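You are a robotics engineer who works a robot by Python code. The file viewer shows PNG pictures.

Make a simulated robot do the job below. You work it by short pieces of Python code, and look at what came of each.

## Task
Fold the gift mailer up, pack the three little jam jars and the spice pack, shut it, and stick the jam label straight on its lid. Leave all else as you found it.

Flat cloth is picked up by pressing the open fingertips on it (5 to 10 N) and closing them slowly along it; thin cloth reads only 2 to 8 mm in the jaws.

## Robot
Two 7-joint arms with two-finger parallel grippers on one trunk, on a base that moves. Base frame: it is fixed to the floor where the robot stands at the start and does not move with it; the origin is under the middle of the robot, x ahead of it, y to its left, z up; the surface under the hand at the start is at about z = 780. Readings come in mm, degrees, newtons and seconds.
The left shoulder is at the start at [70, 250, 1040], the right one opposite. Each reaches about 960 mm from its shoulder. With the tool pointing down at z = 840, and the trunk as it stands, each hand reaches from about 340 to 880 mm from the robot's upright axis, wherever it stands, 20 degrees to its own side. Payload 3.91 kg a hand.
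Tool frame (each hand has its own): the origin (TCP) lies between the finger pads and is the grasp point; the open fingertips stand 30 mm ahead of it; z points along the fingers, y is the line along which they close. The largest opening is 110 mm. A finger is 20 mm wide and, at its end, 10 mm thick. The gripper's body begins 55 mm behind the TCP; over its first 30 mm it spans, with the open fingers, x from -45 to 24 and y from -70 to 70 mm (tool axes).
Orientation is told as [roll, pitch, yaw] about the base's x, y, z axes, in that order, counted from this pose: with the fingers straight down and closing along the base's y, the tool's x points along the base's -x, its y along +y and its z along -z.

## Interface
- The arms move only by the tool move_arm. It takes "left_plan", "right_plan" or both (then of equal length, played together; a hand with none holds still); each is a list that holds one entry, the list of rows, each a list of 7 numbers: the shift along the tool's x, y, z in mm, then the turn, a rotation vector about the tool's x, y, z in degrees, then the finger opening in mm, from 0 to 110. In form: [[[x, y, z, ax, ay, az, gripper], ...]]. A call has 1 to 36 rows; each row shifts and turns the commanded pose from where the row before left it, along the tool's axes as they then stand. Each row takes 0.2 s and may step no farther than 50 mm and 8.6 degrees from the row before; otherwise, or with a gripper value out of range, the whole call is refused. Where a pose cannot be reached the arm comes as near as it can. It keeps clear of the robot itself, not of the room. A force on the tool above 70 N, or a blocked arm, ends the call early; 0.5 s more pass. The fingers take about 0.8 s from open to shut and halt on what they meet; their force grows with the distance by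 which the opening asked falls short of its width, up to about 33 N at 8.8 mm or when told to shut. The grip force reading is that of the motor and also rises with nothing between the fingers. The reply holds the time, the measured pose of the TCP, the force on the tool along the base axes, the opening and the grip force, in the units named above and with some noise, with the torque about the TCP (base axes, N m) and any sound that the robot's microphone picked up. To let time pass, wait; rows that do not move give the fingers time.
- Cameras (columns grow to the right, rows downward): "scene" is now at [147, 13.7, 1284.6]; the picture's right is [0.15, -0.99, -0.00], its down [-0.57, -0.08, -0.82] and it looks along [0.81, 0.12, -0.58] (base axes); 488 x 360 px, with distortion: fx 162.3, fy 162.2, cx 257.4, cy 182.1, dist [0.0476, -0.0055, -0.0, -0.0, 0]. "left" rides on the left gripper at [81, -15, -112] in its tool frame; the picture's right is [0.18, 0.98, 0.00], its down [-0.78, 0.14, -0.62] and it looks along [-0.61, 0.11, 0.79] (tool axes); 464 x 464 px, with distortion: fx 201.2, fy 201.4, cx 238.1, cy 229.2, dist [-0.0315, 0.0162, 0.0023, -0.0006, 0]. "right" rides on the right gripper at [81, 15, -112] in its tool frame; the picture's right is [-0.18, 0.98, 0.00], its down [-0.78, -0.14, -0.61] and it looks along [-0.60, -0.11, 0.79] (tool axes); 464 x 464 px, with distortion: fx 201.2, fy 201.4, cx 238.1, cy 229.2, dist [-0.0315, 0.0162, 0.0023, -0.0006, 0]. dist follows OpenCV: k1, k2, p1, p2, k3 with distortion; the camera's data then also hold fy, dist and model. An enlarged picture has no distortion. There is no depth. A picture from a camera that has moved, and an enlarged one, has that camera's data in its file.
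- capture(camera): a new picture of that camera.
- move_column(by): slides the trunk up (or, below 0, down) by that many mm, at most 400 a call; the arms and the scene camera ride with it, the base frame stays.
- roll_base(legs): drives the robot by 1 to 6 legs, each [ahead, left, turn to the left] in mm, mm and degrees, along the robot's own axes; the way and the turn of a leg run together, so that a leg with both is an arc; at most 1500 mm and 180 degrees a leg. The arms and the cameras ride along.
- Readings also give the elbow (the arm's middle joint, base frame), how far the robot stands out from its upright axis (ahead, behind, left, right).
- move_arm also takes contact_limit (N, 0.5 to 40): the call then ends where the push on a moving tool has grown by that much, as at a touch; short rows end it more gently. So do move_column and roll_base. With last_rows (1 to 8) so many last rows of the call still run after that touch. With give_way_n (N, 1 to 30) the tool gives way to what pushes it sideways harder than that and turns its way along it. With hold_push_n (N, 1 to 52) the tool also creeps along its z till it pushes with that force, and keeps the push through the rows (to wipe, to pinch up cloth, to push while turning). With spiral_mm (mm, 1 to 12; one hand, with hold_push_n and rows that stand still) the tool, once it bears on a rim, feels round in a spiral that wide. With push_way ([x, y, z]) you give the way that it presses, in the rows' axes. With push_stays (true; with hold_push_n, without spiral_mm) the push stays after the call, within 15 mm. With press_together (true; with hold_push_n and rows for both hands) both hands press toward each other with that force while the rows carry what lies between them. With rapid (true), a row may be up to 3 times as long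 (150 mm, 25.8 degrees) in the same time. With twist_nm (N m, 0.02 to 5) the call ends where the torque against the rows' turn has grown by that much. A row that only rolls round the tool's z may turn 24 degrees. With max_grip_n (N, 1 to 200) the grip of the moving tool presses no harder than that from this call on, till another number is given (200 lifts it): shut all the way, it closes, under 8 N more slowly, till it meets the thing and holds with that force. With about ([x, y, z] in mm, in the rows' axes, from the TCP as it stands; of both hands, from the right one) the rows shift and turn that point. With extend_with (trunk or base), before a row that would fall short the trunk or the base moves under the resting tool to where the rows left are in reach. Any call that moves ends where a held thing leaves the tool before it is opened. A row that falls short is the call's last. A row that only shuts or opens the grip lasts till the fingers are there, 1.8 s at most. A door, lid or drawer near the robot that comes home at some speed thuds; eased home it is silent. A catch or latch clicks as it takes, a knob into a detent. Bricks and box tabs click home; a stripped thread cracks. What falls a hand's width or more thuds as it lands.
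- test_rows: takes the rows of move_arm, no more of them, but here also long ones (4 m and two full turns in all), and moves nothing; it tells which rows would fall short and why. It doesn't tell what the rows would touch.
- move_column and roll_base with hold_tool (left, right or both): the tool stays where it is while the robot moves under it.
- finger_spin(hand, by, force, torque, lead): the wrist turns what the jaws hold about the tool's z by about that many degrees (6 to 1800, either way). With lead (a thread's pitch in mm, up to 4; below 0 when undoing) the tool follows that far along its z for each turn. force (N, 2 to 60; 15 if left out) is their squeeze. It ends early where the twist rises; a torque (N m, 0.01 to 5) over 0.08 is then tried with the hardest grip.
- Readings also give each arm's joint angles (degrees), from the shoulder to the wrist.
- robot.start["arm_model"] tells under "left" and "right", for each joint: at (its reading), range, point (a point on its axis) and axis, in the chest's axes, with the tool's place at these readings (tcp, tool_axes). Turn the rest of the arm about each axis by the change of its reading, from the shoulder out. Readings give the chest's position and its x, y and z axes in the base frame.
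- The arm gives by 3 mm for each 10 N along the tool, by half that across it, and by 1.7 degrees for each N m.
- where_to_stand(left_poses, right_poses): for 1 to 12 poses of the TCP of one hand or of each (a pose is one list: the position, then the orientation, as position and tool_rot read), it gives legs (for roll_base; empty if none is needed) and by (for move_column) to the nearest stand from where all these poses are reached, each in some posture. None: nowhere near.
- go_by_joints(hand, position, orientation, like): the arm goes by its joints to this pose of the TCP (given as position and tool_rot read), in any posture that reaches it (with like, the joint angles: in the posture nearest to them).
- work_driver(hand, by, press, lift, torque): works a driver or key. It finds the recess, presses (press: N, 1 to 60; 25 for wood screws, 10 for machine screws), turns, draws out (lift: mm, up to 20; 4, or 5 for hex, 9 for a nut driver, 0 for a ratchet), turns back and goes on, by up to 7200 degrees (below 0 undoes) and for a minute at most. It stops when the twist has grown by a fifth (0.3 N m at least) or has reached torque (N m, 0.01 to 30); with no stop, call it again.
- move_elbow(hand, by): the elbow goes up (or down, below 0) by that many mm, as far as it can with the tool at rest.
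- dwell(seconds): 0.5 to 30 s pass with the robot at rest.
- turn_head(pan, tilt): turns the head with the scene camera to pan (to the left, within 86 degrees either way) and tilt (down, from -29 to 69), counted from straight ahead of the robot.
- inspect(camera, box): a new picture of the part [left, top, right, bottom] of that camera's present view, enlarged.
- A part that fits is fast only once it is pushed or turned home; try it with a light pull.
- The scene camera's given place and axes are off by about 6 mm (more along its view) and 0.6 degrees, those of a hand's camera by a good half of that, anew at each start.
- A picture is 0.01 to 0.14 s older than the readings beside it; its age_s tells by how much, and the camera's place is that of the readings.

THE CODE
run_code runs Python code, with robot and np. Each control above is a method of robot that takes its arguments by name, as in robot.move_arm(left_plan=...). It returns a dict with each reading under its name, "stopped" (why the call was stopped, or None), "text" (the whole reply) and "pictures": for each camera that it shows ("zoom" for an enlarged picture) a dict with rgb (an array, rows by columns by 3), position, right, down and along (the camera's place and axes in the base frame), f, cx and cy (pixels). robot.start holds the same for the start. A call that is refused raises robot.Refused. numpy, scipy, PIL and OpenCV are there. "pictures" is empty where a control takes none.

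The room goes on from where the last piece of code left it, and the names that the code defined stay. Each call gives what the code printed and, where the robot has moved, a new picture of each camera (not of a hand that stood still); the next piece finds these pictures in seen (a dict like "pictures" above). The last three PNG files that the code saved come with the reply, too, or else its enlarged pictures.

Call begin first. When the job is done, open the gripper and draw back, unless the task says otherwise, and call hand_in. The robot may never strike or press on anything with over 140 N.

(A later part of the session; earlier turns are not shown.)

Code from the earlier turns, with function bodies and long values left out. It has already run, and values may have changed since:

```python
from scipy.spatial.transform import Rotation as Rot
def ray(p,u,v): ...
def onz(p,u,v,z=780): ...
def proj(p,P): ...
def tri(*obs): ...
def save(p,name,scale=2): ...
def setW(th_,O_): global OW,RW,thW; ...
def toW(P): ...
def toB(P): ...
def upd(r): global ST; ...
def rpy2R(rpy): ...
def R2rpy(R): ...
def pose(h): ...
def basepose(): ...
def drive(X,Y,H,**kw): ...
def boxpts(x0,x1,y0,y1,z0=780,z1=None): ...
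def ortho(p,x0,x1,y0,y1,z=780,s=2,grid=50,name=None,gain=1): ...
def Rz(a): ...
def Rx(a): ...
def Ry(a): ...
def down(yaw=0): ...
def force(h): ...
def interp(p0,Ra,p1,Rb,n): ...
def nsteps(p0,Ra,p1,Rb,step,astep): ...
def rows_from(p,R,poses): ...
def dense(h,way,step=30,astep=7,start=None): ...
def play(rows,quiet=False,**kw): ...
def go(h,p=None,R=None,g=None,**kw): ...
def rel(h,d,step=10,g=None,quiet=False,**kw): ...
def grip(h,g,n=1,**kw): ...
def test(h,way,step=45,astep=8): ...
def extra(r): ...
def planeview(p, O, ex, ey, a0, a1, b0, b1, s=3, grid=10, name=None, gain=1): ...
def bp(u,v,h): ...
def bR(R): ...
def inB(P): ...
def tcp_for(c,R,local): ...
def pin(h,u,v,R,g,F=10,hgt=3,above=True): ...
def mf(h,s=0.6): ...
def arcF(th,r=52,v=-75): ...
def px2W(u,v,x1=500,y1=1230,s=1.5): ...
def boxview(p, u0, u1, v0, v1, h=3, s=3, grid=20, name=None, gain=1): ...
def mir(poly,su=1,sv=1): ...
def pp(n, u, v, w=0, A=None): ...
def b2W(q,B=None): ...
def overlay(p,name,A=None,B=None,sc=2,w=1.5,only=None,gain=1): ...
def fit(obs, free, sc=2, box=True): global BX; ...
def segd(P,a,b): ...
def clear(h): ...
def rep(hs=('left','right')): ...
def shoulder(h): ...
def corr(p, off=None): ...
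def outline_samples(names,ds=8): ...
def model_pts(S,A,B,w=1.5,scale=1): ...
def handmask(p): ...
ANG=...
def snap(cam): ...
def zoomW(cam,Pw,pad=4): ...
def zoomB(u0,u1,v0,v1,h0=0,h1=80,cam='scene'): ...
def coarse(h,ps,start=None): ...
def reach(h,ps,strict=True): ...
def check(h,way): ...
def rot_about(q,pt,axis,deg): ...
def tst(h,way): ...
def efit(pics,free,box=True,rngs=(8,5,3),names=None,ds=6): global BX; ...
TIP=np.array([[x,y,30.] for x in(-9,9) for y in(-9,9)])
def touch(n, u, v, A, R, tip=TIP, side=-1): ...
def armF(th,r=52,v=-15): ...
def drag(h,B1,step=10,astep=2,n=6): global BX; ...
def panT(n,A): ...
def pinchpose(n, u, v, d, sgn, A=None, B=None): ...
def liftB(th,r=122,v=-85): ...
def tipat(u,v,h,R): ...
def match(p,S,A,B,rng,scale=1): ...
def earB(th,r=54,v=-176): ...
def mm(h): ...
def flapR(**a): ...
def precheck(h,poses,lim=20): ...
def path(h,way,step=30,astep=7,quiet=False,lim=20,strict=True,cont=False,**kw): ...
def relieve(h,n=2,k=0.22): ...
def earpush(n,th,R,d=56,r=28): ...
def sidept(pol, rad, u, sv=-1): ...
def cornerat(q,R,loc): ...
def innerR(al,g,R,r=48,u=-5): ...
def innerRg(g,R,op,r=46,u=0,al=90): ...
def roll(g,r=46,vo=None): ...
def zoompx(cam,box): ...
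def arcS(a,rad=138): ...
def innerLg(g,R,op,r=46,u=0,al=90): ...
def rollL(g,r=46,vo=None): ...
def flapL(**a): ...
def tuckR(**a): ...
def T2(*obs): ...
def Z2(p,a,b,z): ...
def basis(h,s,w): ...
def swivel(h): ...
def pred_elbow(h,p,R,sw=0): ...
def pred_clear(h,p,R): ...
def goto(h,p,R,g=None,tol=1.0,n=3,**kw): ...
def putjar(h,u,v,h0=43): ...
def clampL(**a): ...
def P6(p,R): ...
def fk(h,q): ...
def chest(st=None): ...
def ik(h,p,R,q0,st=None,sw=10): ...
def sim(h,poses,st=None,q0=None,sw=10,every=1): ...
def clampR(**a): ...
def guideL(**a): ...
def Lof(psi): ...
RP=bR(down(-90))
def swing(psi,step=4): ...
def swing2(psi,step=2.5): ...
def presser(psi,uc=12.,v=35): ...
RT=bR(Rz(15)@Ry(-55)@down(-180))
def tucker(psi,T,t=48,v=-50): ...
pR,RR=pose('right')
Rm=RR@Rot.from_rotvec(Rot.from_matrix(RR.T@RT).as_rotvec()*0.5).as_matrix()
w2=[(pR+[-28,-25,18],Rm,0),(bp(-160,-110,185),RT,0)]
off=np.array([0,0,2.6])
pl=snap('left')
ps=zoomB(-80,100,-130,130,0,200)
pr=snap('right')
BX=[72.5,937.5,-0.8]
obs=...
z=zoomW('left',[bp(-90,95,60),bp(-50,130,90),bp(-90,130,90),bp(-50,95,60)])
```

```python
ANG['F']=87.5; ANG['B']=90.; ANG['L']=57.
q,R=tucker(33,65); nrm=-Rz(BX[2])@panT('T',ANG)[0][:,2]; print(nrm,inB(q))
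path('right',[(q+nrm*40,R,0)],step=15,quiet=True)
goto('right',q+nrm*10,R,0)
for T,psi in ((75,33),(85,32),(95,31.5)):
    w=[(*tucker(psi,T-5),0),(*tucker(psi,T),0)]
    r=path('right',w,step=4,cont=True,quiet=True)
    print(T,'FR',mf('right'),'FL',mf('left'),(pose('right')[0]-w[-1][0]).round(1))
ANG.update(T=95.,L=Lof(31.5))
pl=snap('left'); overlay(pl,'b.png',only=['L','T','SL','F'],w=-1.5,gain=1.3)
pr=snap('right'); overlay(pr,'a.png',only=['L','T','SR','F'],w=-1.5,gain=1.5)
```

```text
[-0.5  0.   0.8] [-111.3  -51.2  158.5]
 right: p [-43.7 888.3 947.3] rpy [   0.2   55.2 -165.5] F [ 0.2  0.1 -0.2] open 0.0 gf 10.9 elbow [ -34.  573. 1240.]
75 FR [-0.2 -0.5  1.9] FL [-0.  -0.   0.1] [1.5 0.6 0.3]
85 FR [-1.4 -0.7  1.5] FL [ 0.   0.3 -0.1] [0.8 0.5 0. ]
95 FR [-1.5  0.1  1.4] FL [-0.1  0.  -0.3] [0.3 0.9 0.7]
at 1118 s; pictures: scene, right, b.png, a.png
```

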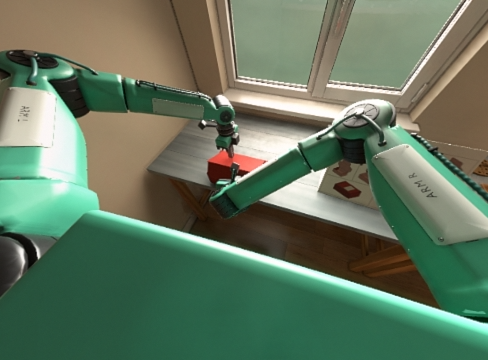

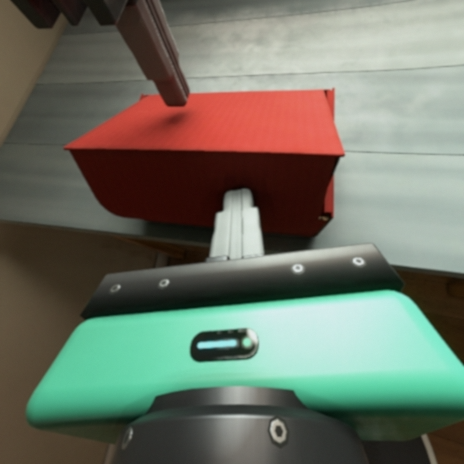

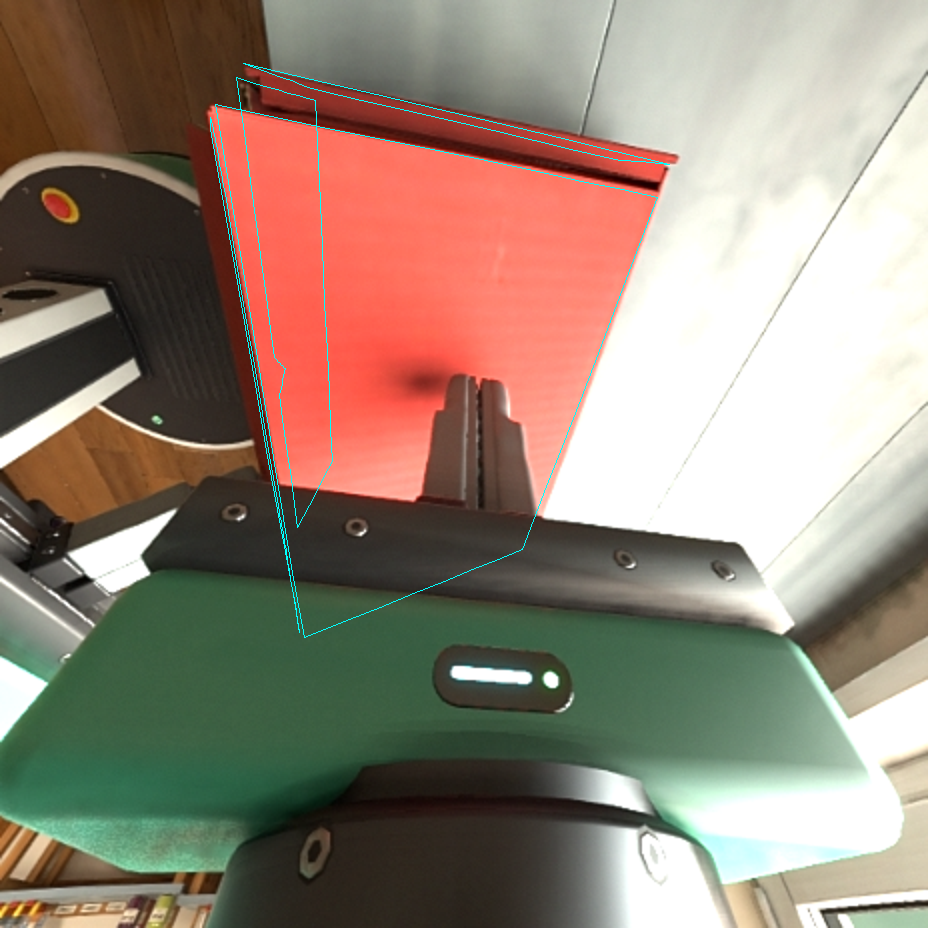

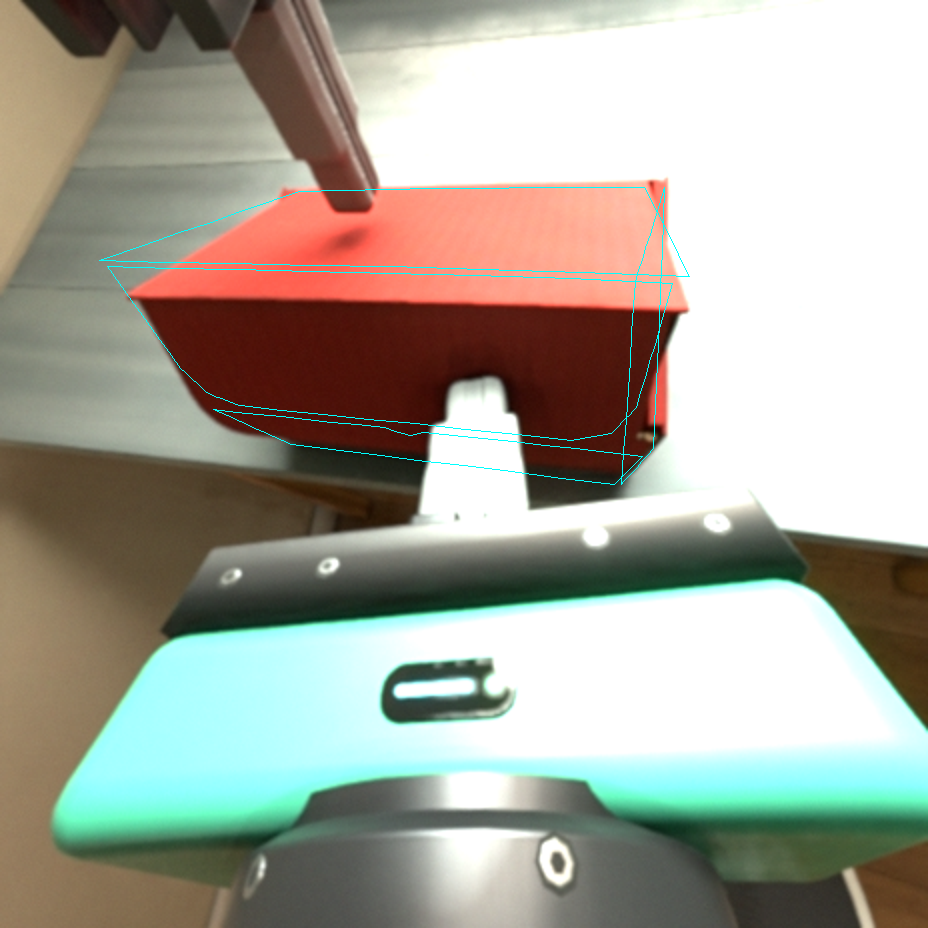

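```python
obs=[(pl,'L',301,109.3,-1.5,211,108),(pl,'L',151.5,109.3,-1.5,658,191),(pl,'SL',77.5,195,-1.5,678,157),(pl,'SL',-77.5,195,-1.5,249,67),(pl,'T',349,105,-1.5,191,126),
(pr,'L',301,109.3,-1.5,129,294),(pr,'L',301,-109.3,-1.5,689,311),(pr,'SR',77.5,-195,-1.5,667,180),(pr,'SL',77.5,195,-1.5,285,189),(pr,'T',370.5,83,-1.5,248,434)]
fit(obs,['B','L','T'])
print('psi',180-ANG['B']-ANG['L'],'tip',pp('T',370.5,0,-1.5),'wall',pp('F',-151,50,1.5))
pR,RR=pose('right'); print([inB(pR+RR@t).round(1) for t in TIP])
overlay(pl,'b.png',only=['L','T','SL','F'],w=-1.5,gain=1.3)
overlay(pr,'a.png',only=['L','T','SR','F'],w=-1.5,gain=1.5)
z=zoomB(-110,-40,20,130,40,160); overlay(z,'c.png',only=['T','F'],w=-1.5,gain=2.5)
```

```text
BX [ 78.2 937.7   0.4] {'B': 91.6, 'L': 62.1, 'T': 84.2} res [-0.  3. -0.  2. -2.  4. -1.  5.  1. -5. -4.  2. -8. -2. -4. -2. -1.  0.  1.  0.]
psi 26.275586359631113 tip [-97.8   0.   84.5] wall [-78.3  50.   76. ]
[array([-90.5, -34.1, 103.1]), array([-86.2, -51.6, 103.1]), array([-80.5, -31.6, 117.9]), array([-76.2, -49.1, 117.9])]
at 1118 s; pictures: b.png, a.png, c.png
```

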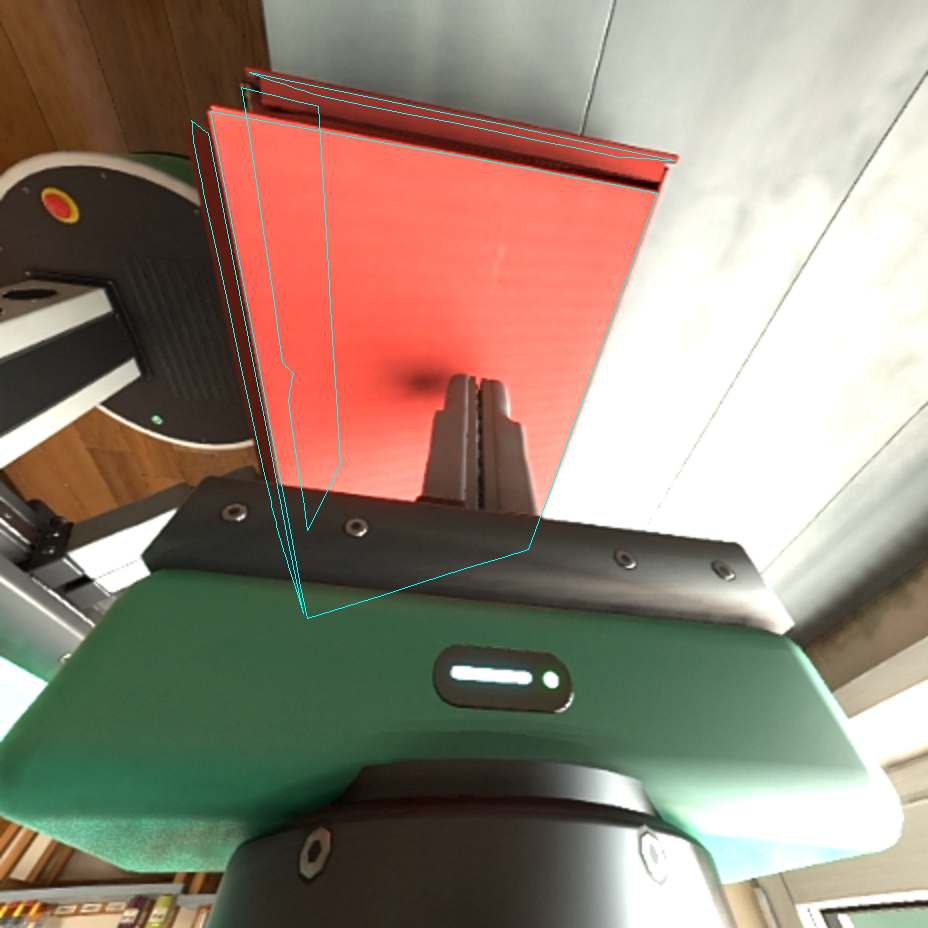

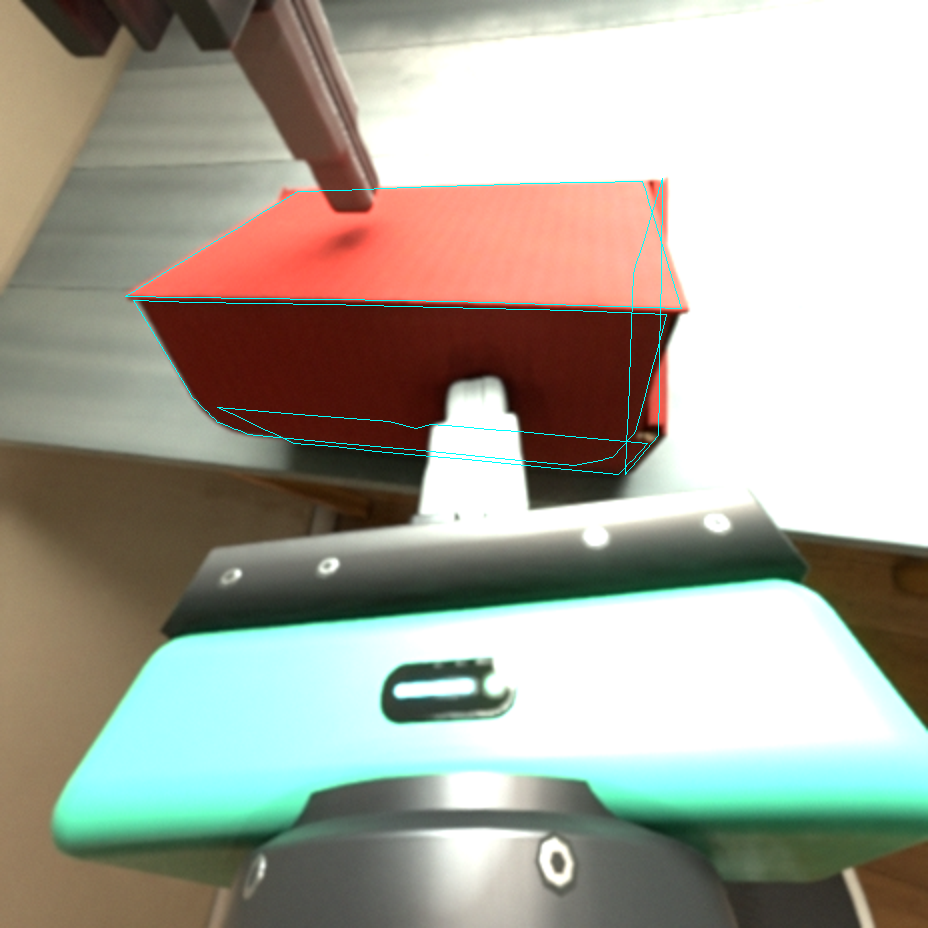

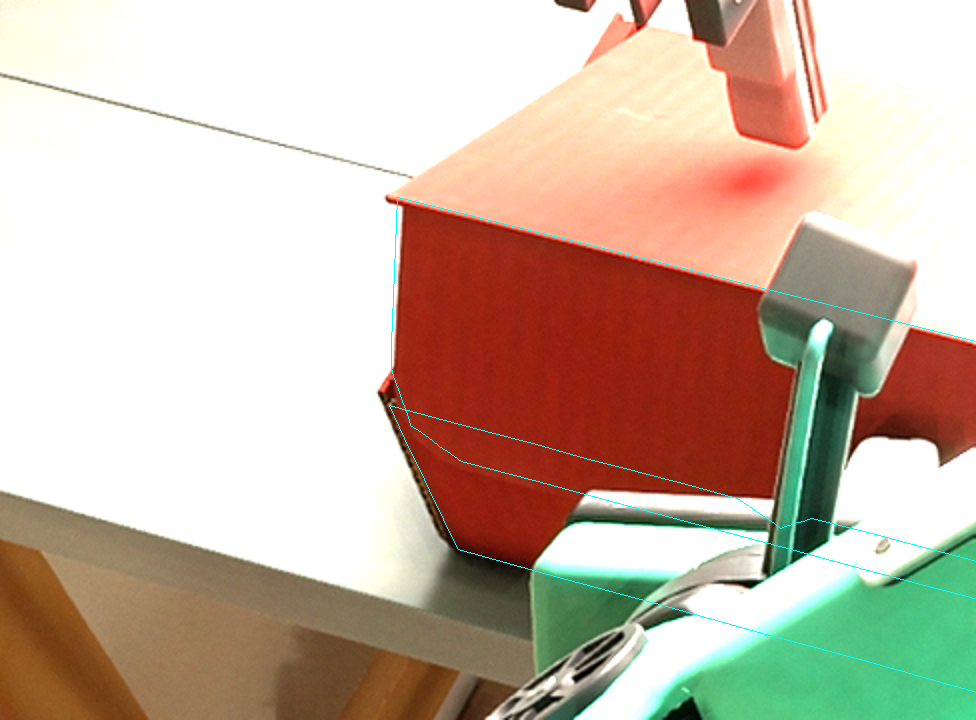

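```python
pR,RR=pose('right')
path('right',[(pR+[-22,-2,14],RR,0),(pR+[-50,-5,14],RR,0)],step=6)
pl=snap('left'); pr=snap('right')
ANG['T']=66.
overlay(pl,'b.png',only=['L','T','SL','F'],w=-1.5,gain=1.3)
overlay(pr,'a.png',only=['L','T','SR','F'],w=-1.5,gain=1.5)
```

```text
right: p [-76.6 883.7 921.9] rpy [   0.2   55.2 -165.6] F [ 0.5  0.8 -0.1] open 0.0 gf 10.8 elbow [ -38.  585. 1217.]
at 1120 s; pictures: scene, right, b.png, a.png
```

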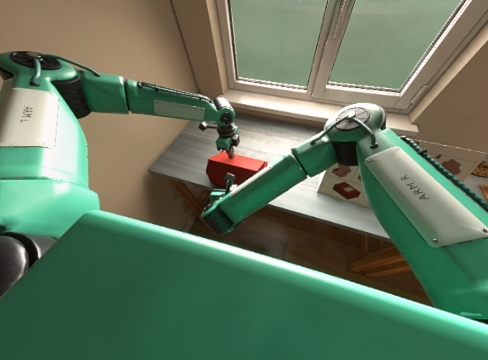

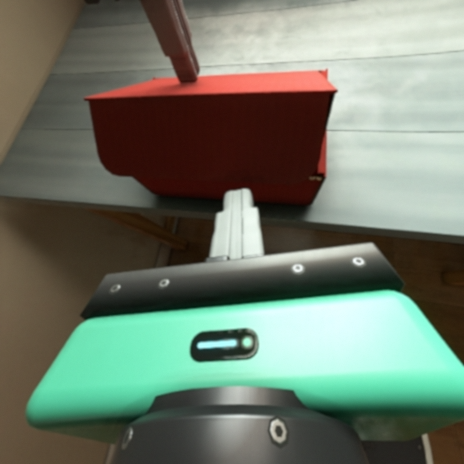

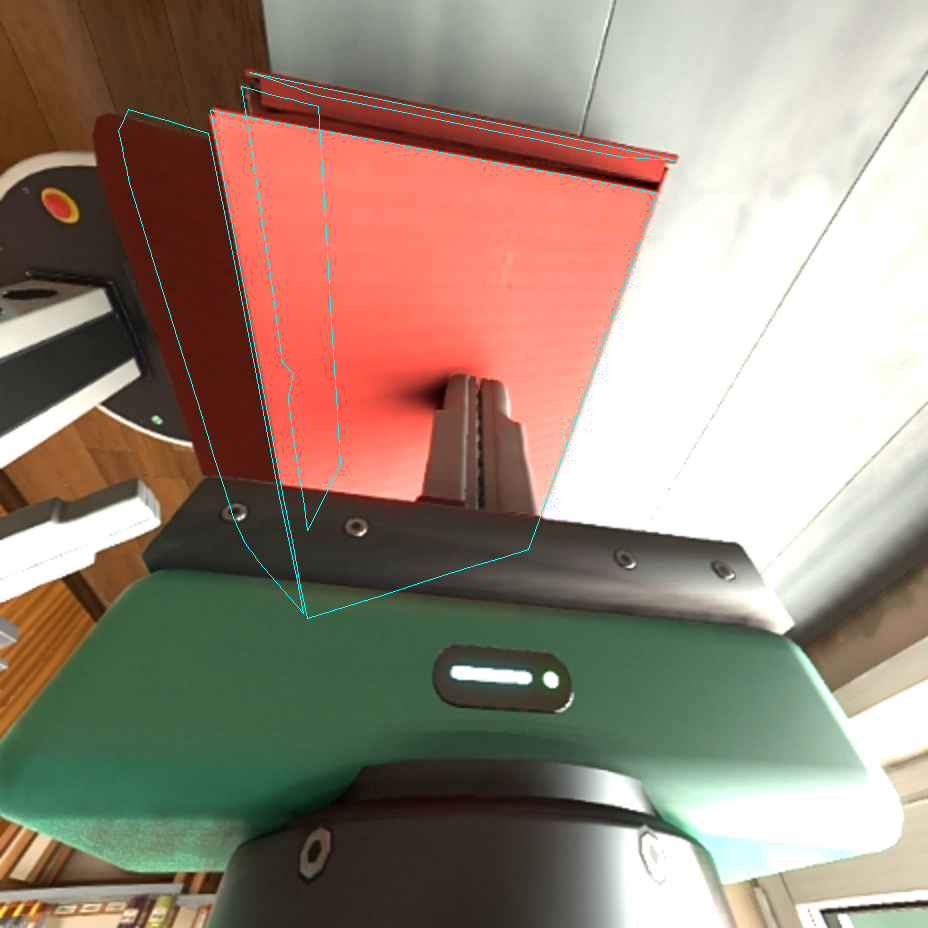

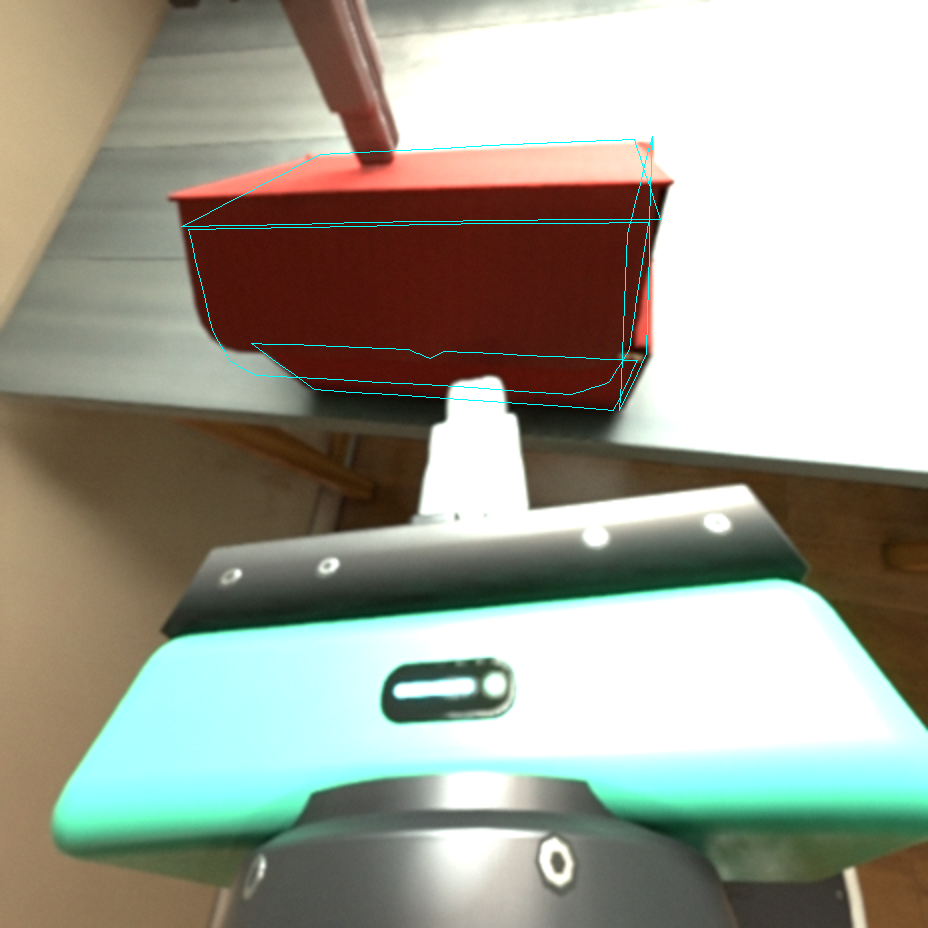

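```python
obs=[(pl,'L',301,109.3,-1.5,212,109),(pl,'L',151.5,109.3,-1.5,658,191),(pl,'SL',77.5,195,-1.5,678,157),(pl,'SL',-77.5,195,-1.5,249,69),(pl,'T',349,105,-1.5,105,115),
(pr,'L',301,109.3,-1.5,168,196),(pr,'L',301,-109.3,-1.5,672,181),(pr,'SR',77.5,-195,-1.5,654,137),(pr,'SL',77.5,195,-1.5,308,155),(pr,'T',370.5,83,-1.5,243,351)]
fit(obs,['B','L','T']); psi=180-ANG['B']-ANG['L']; print('psi',psi,mf('left'))
pL,RL=pose('left'); q=inB(pL); print(q,inB(presser(psi,uc=q[0]-9.6,v=q[1])[0]))
du=18; tgt=bp(q[0]+du,10,q[2]-du*np.tan(np.radians(psi)))
path('left',[(tgt,RP,0)],step=4); print(inB(pose('left')[0]),mf('left'))
RT=bR(Rz(8)@Ry(-32)@down(-180))
def tucker(psi,T,t=48,v=-25): return touch('T',301+t,v,dict(ANG,L=Lof(psi),T=T),RT),RT
q,R=tucker(psi,ANG['T'],56); nrm=-Rz(BX[2])@panT('T',ANG)[0][:,2]
way=[(bp(-165,-40,175),R,0),(q+nrm*30,R,0)]
sim('right',way+[tucker(29,105,52)],sw=20)
path('right',way,step=12,astep=4,quiet=True)
goto('right',q+nrm*10,R,0)
pl=snap('left'); pr=snap('right')
overlay(pl,'b.png',only=['L','T','SL','F'],w=-1.5,gain=1.3)
overlay(pr,'a.png',only=['L','T','SR','F'],w=-1.5,gain=1.5)
```

```text
BX [ 78.7 937.9   0.7] {'B': 91.8, 'L': 57.0, 'T': 66.8} res [ 0.  4. -1.  0. -2.  2. -1.  3.  3. -6. -3.  1. -2. -2. -3. -3. -1. -2. -3.  5.]
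psi 31.133715951119427 [0.6 0.3 0. ]
[ 15.2  31.  151.1] [ 15.1  31.2 149.4]
 left: p [109.5 948.5 920. ] rpy [ -0.1   0.1 -90.7] F [0.4 0.7 2.8] open 0.4 gf 0.2 elbow [-136. 1183. 1262.]
[ 31.   10.2 140. ] [-0.2  1.4  2.6]
   [  95.  -17. -111.  100. -119.   80.  119.] err 0.0 elbow [ -38.  574. 1263.] sw 20 margin 6
   [  95.  -18. -112.   94. -118.   78.  115.] err 0.0 elbow [ -39.  576. 1258.] sw 20 margin 5
   [  89.  -17. -116.   87. -122.   72.  111.] err 0.0 elbow [ -37.  574. 1223.] sw 20 margin 6
 right: p [-46.  911.  936.4] rpy [  -0.3   32.3 -171.3] F [-0.4 -0.8 -0.2] open 0.0 gf 10.5 elbow [ -28.  562. 1209.]
at 1129 s; pictures: scene, right, left, b.png, a.png
```

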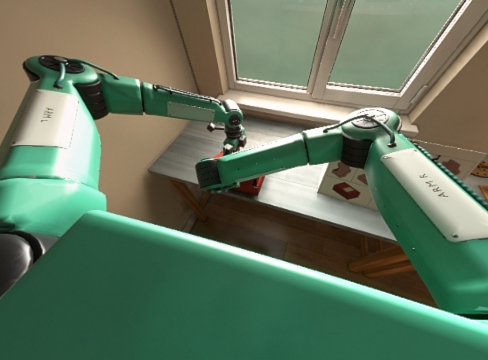

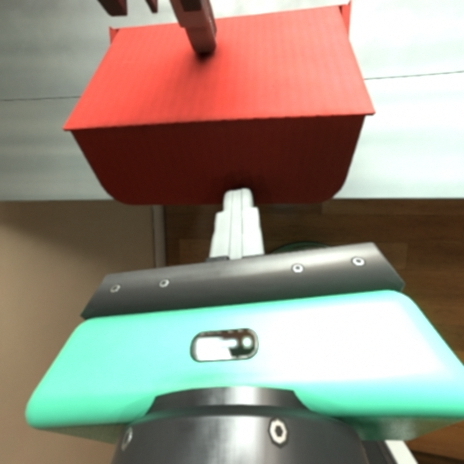

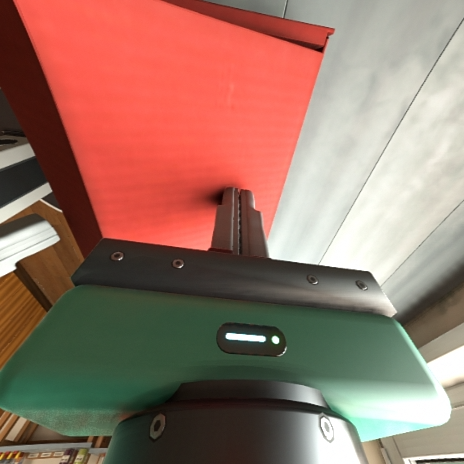

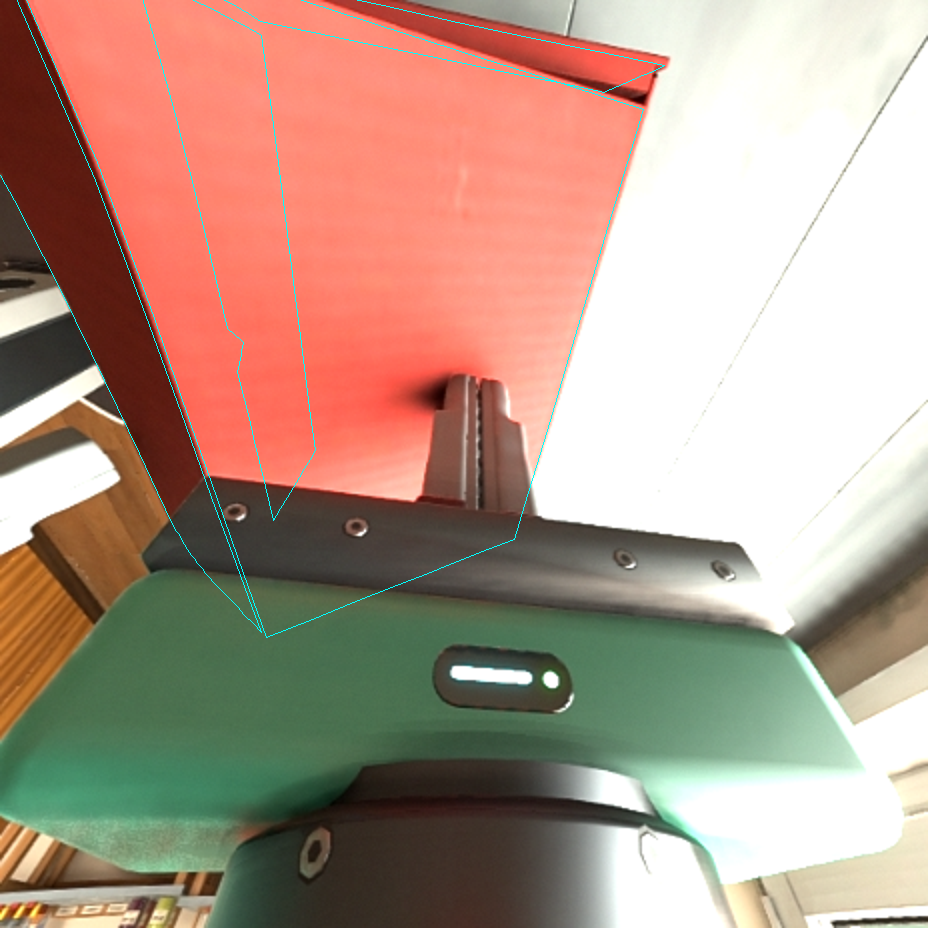

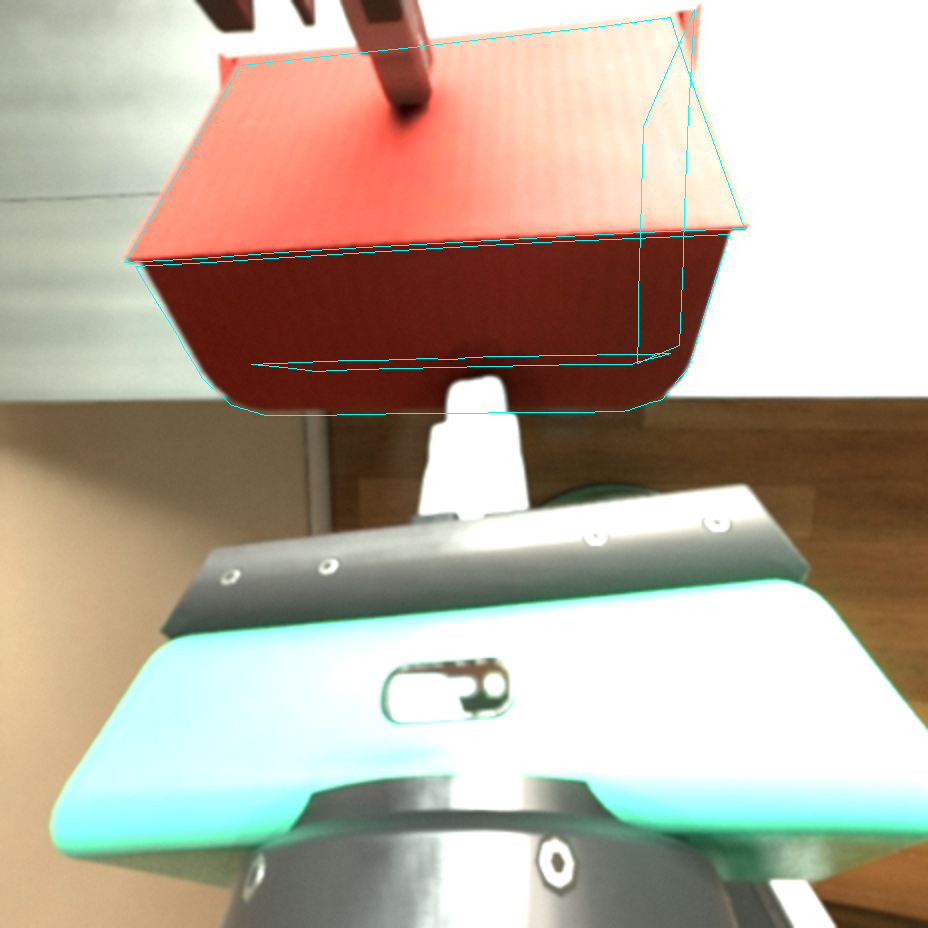

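```python
qa=tucker(31,ANG['T'],56)[0]; qb=tucker(31,104,52)[0]; print(inB(qa),inB(qb))
path('right',[(qa,RT,0)],step=4,cont=True,quiet=True)
for f in (0.35,0.7,1.0):
    w=qa*(1-f)+qb*f
    r=path('right',[(w,RT,0)],step=3,cont=True,quiet=True)
    print(f,'FR',mf('right'),'FL',mf('left'),(pose('right')[0]-w).round(1))
ANG['T']=104.
pl=snap('left'); pr=snap('right')
overlay(pl,'b.png',only=['L','T','SL','F'],w=-1.5,gain=1.3)
overlay(pr,'a.png',only=['L','T','SR','F'],w=-1.5,gain=1.3)
z=zoomW('right',[bp(u,v,76) for u in(-100,-40) for v in(-130,-30)]); save(np.clip(z['rgb']*2.0,0,255),'c.png')
```

```text
[-118.7  -24.9  147.1] [-95.2 -24.3 125.2]
0.35 FR [-1.3 -0.2  0.8] FL [0.7 0.  0.8] [0.4 1.4 2.5]
0.7 FR [-2.4 -0.1  1.7] FL [ 0.3 -0.4  0.1] [-1.3 -0.2  1. ]
1.0 FR [-2.7 -1.3  1.2] FL [ 0.4 -0.1  0.2] [-0.1  1.3  0.9]
at 1137 s; pictures: scene, right, b.png, a.png, c.png
```

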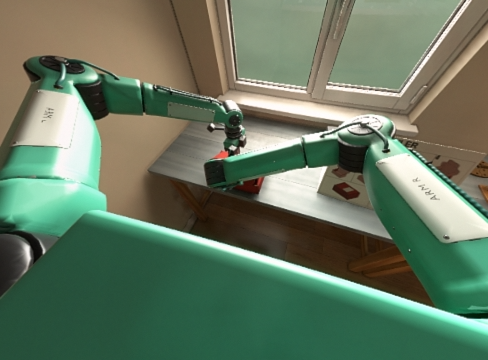

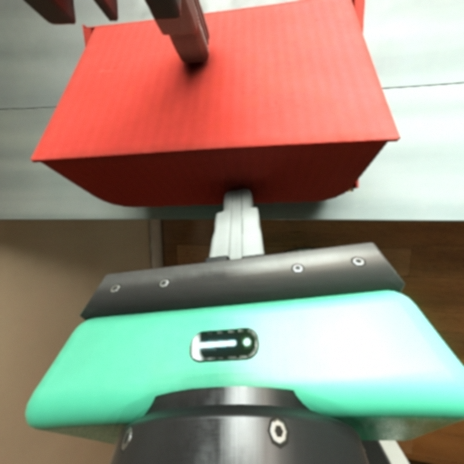

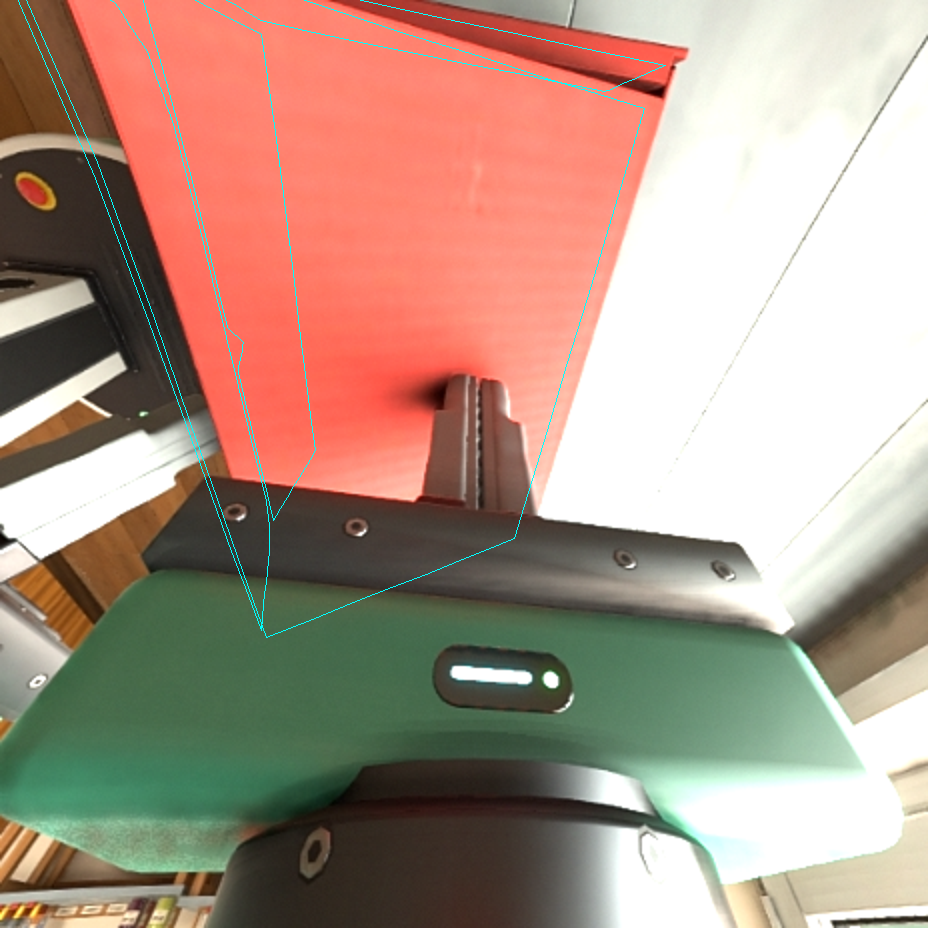

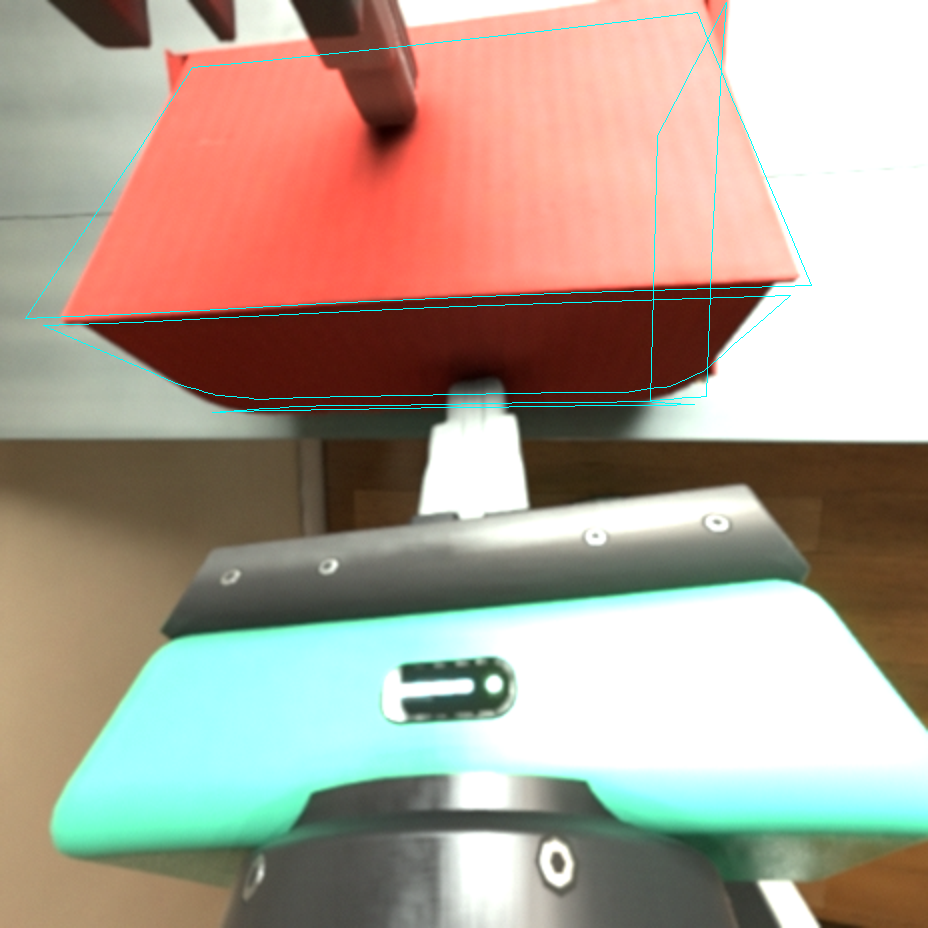

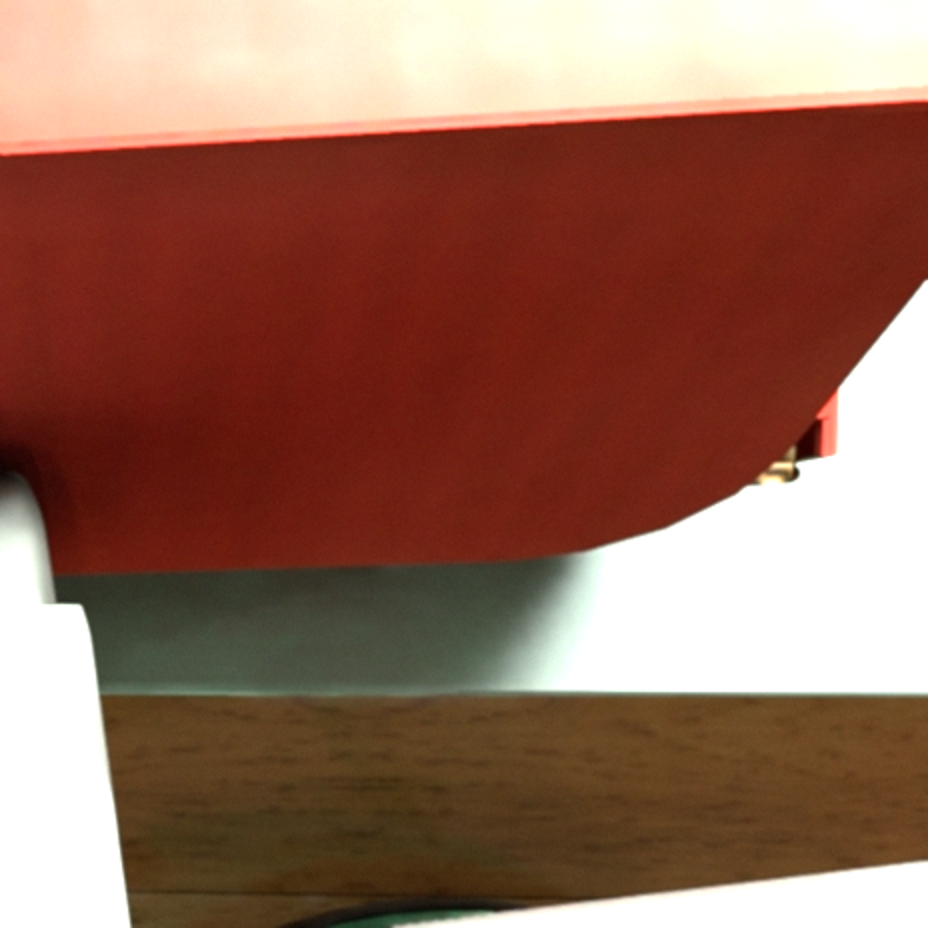

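```python
path('right',[(qa+nrm*8,RT,0),(qa+nrm*25+[-8,0,0],RT,0)],step=6,quiet=True)
pL,RL=pose('left')
RBk=down(-180)
way=[(pL+[25,0,40],RL,0),(bp(120,-10,200),down(-135),100),(bp(130,-10,150),RBk,100)]
check('left',way+[(bp(95,-10,70),RBk,100)])
sim('left',way+[(bp(95,-10,70),RBk,100)],sw=5)
path('left',way,step=15)
pl=snap('left'); pr=snap('right')
BX[0]+=10; ANG['T']=68.
overlay(pl,'b.png',only=['L','B','SL','SR'],w=-1.5,gain=1.3)
overlay(pr,'a.png',only=['L','T','SR','F'],w=-1.5,gain=1.3)
```

```text
left card 314 wall 150 reach 651 ok
   [ 86.  42. -97.  89.  87. -80. -48.] err 0.0 elbow [-140. 1186. 1212.] sw 5 margin 35
   [ 87.  34. -96.  75.  90. -82. -97.] err 0.0 elbow [-103. 1139. 1220.] sw 5 margin 33
   [  83.   31.  -96.   70.   88.  -79. -144.] err 0.0 elbow [ -97. 1126. 1192.] sw 5 margin 28
   [  76.   33.  -97.   74.   82.  -73. -141.] err 0.0 elbow [-112. 1137. 1150.] sw 5 margin 31
 left: p [207.4 929.2 930. ] rpy [  0.   -0.2 179.8] F [-0.9  0.8 -0.9] open 99.4 gf 0.1 elbow [ -90. 1124. 1243.]
at 1144 s; pictures: scene, right, left, b.png, a.png
```

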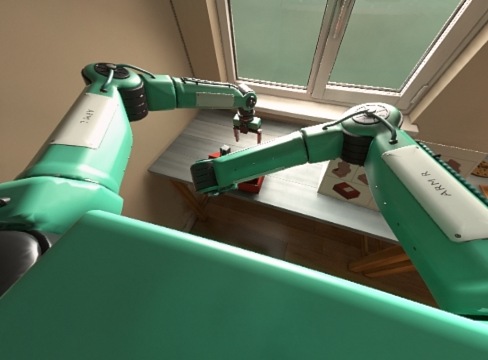

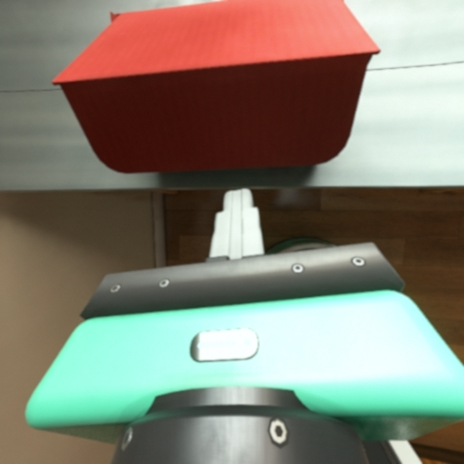

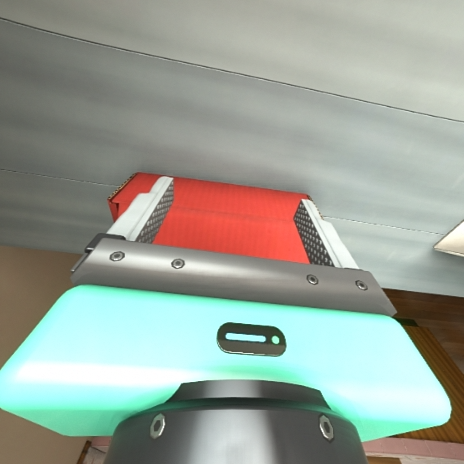

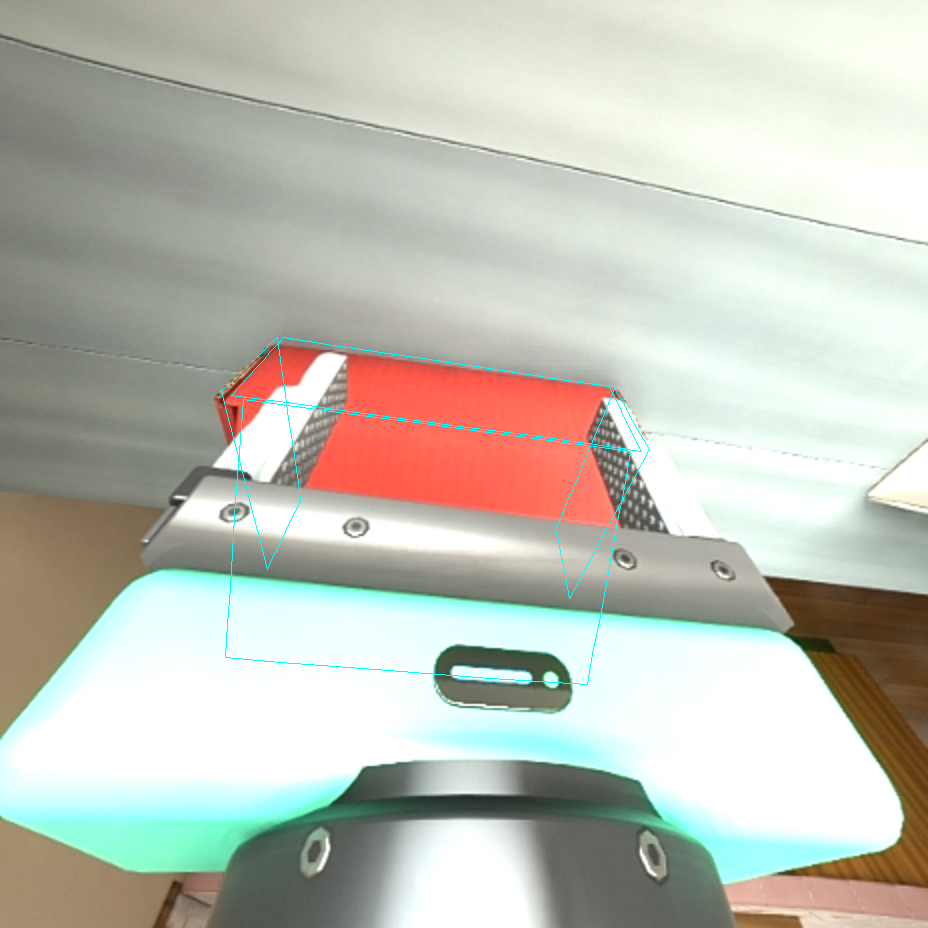

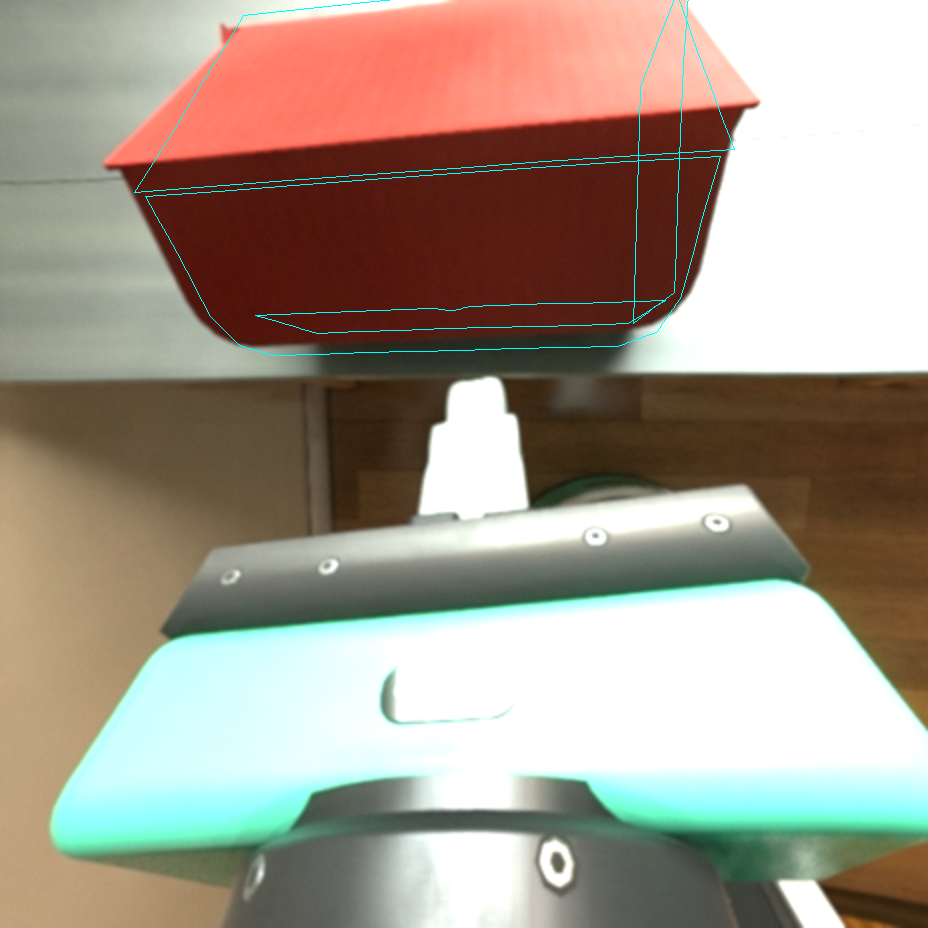

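```python
obs=[(pl,'SL',77.5,195,-1.5,216,398),(pl,'SL',77.5,118.7,-1.5,279,340),(pl,'SR',77.5,-118.7,-1.5,618,389),
(pr,'L',301,109.3,-1.5,104,164),(pr,'L',301,-109.3,-1.5,759,102),(pr,'SL',77.5,195,-1.5,221,25),(pr,'T',370.5,83,-1.5,250,346),(pr,'T',370.5,-83,-1.5,630,334)]
ANG['B']=90.5
fit(obs,['L','T']); psi=180-ANG['B']-ANG['L']; print('psi',psi)
RBk=bR(down(-180))
path('left',[(bp(105,-10,110),RBk,100),(bp(102,-10,70),RBk,100)],step=10,quiet=True)
goto('left',bp(96,-10,70),RBk,100)
pl=snap('left'); overlay(pl,'b.png',only=['L','B','SL','SR'],w=-1.5)
```

```text
BX [ 85.6 938.2   1.4] {'L': 53.5, 'T': 66.4} res [ 5.  1. -3.  4. -6.  1.  1. -3. -3. -1.  2. -4.  2.  3.  0. -0.]
psi 36.03410951083208
 left: p [182.6 928.8 849. ] rpy [   0.2    0.  -178.8] F [-0.1  0.4 -0.1] open 99.4 gf 0.0 elbow [ -90. 1127. 1201.]
at 1150 s; pictures: scene, left, b.png
```

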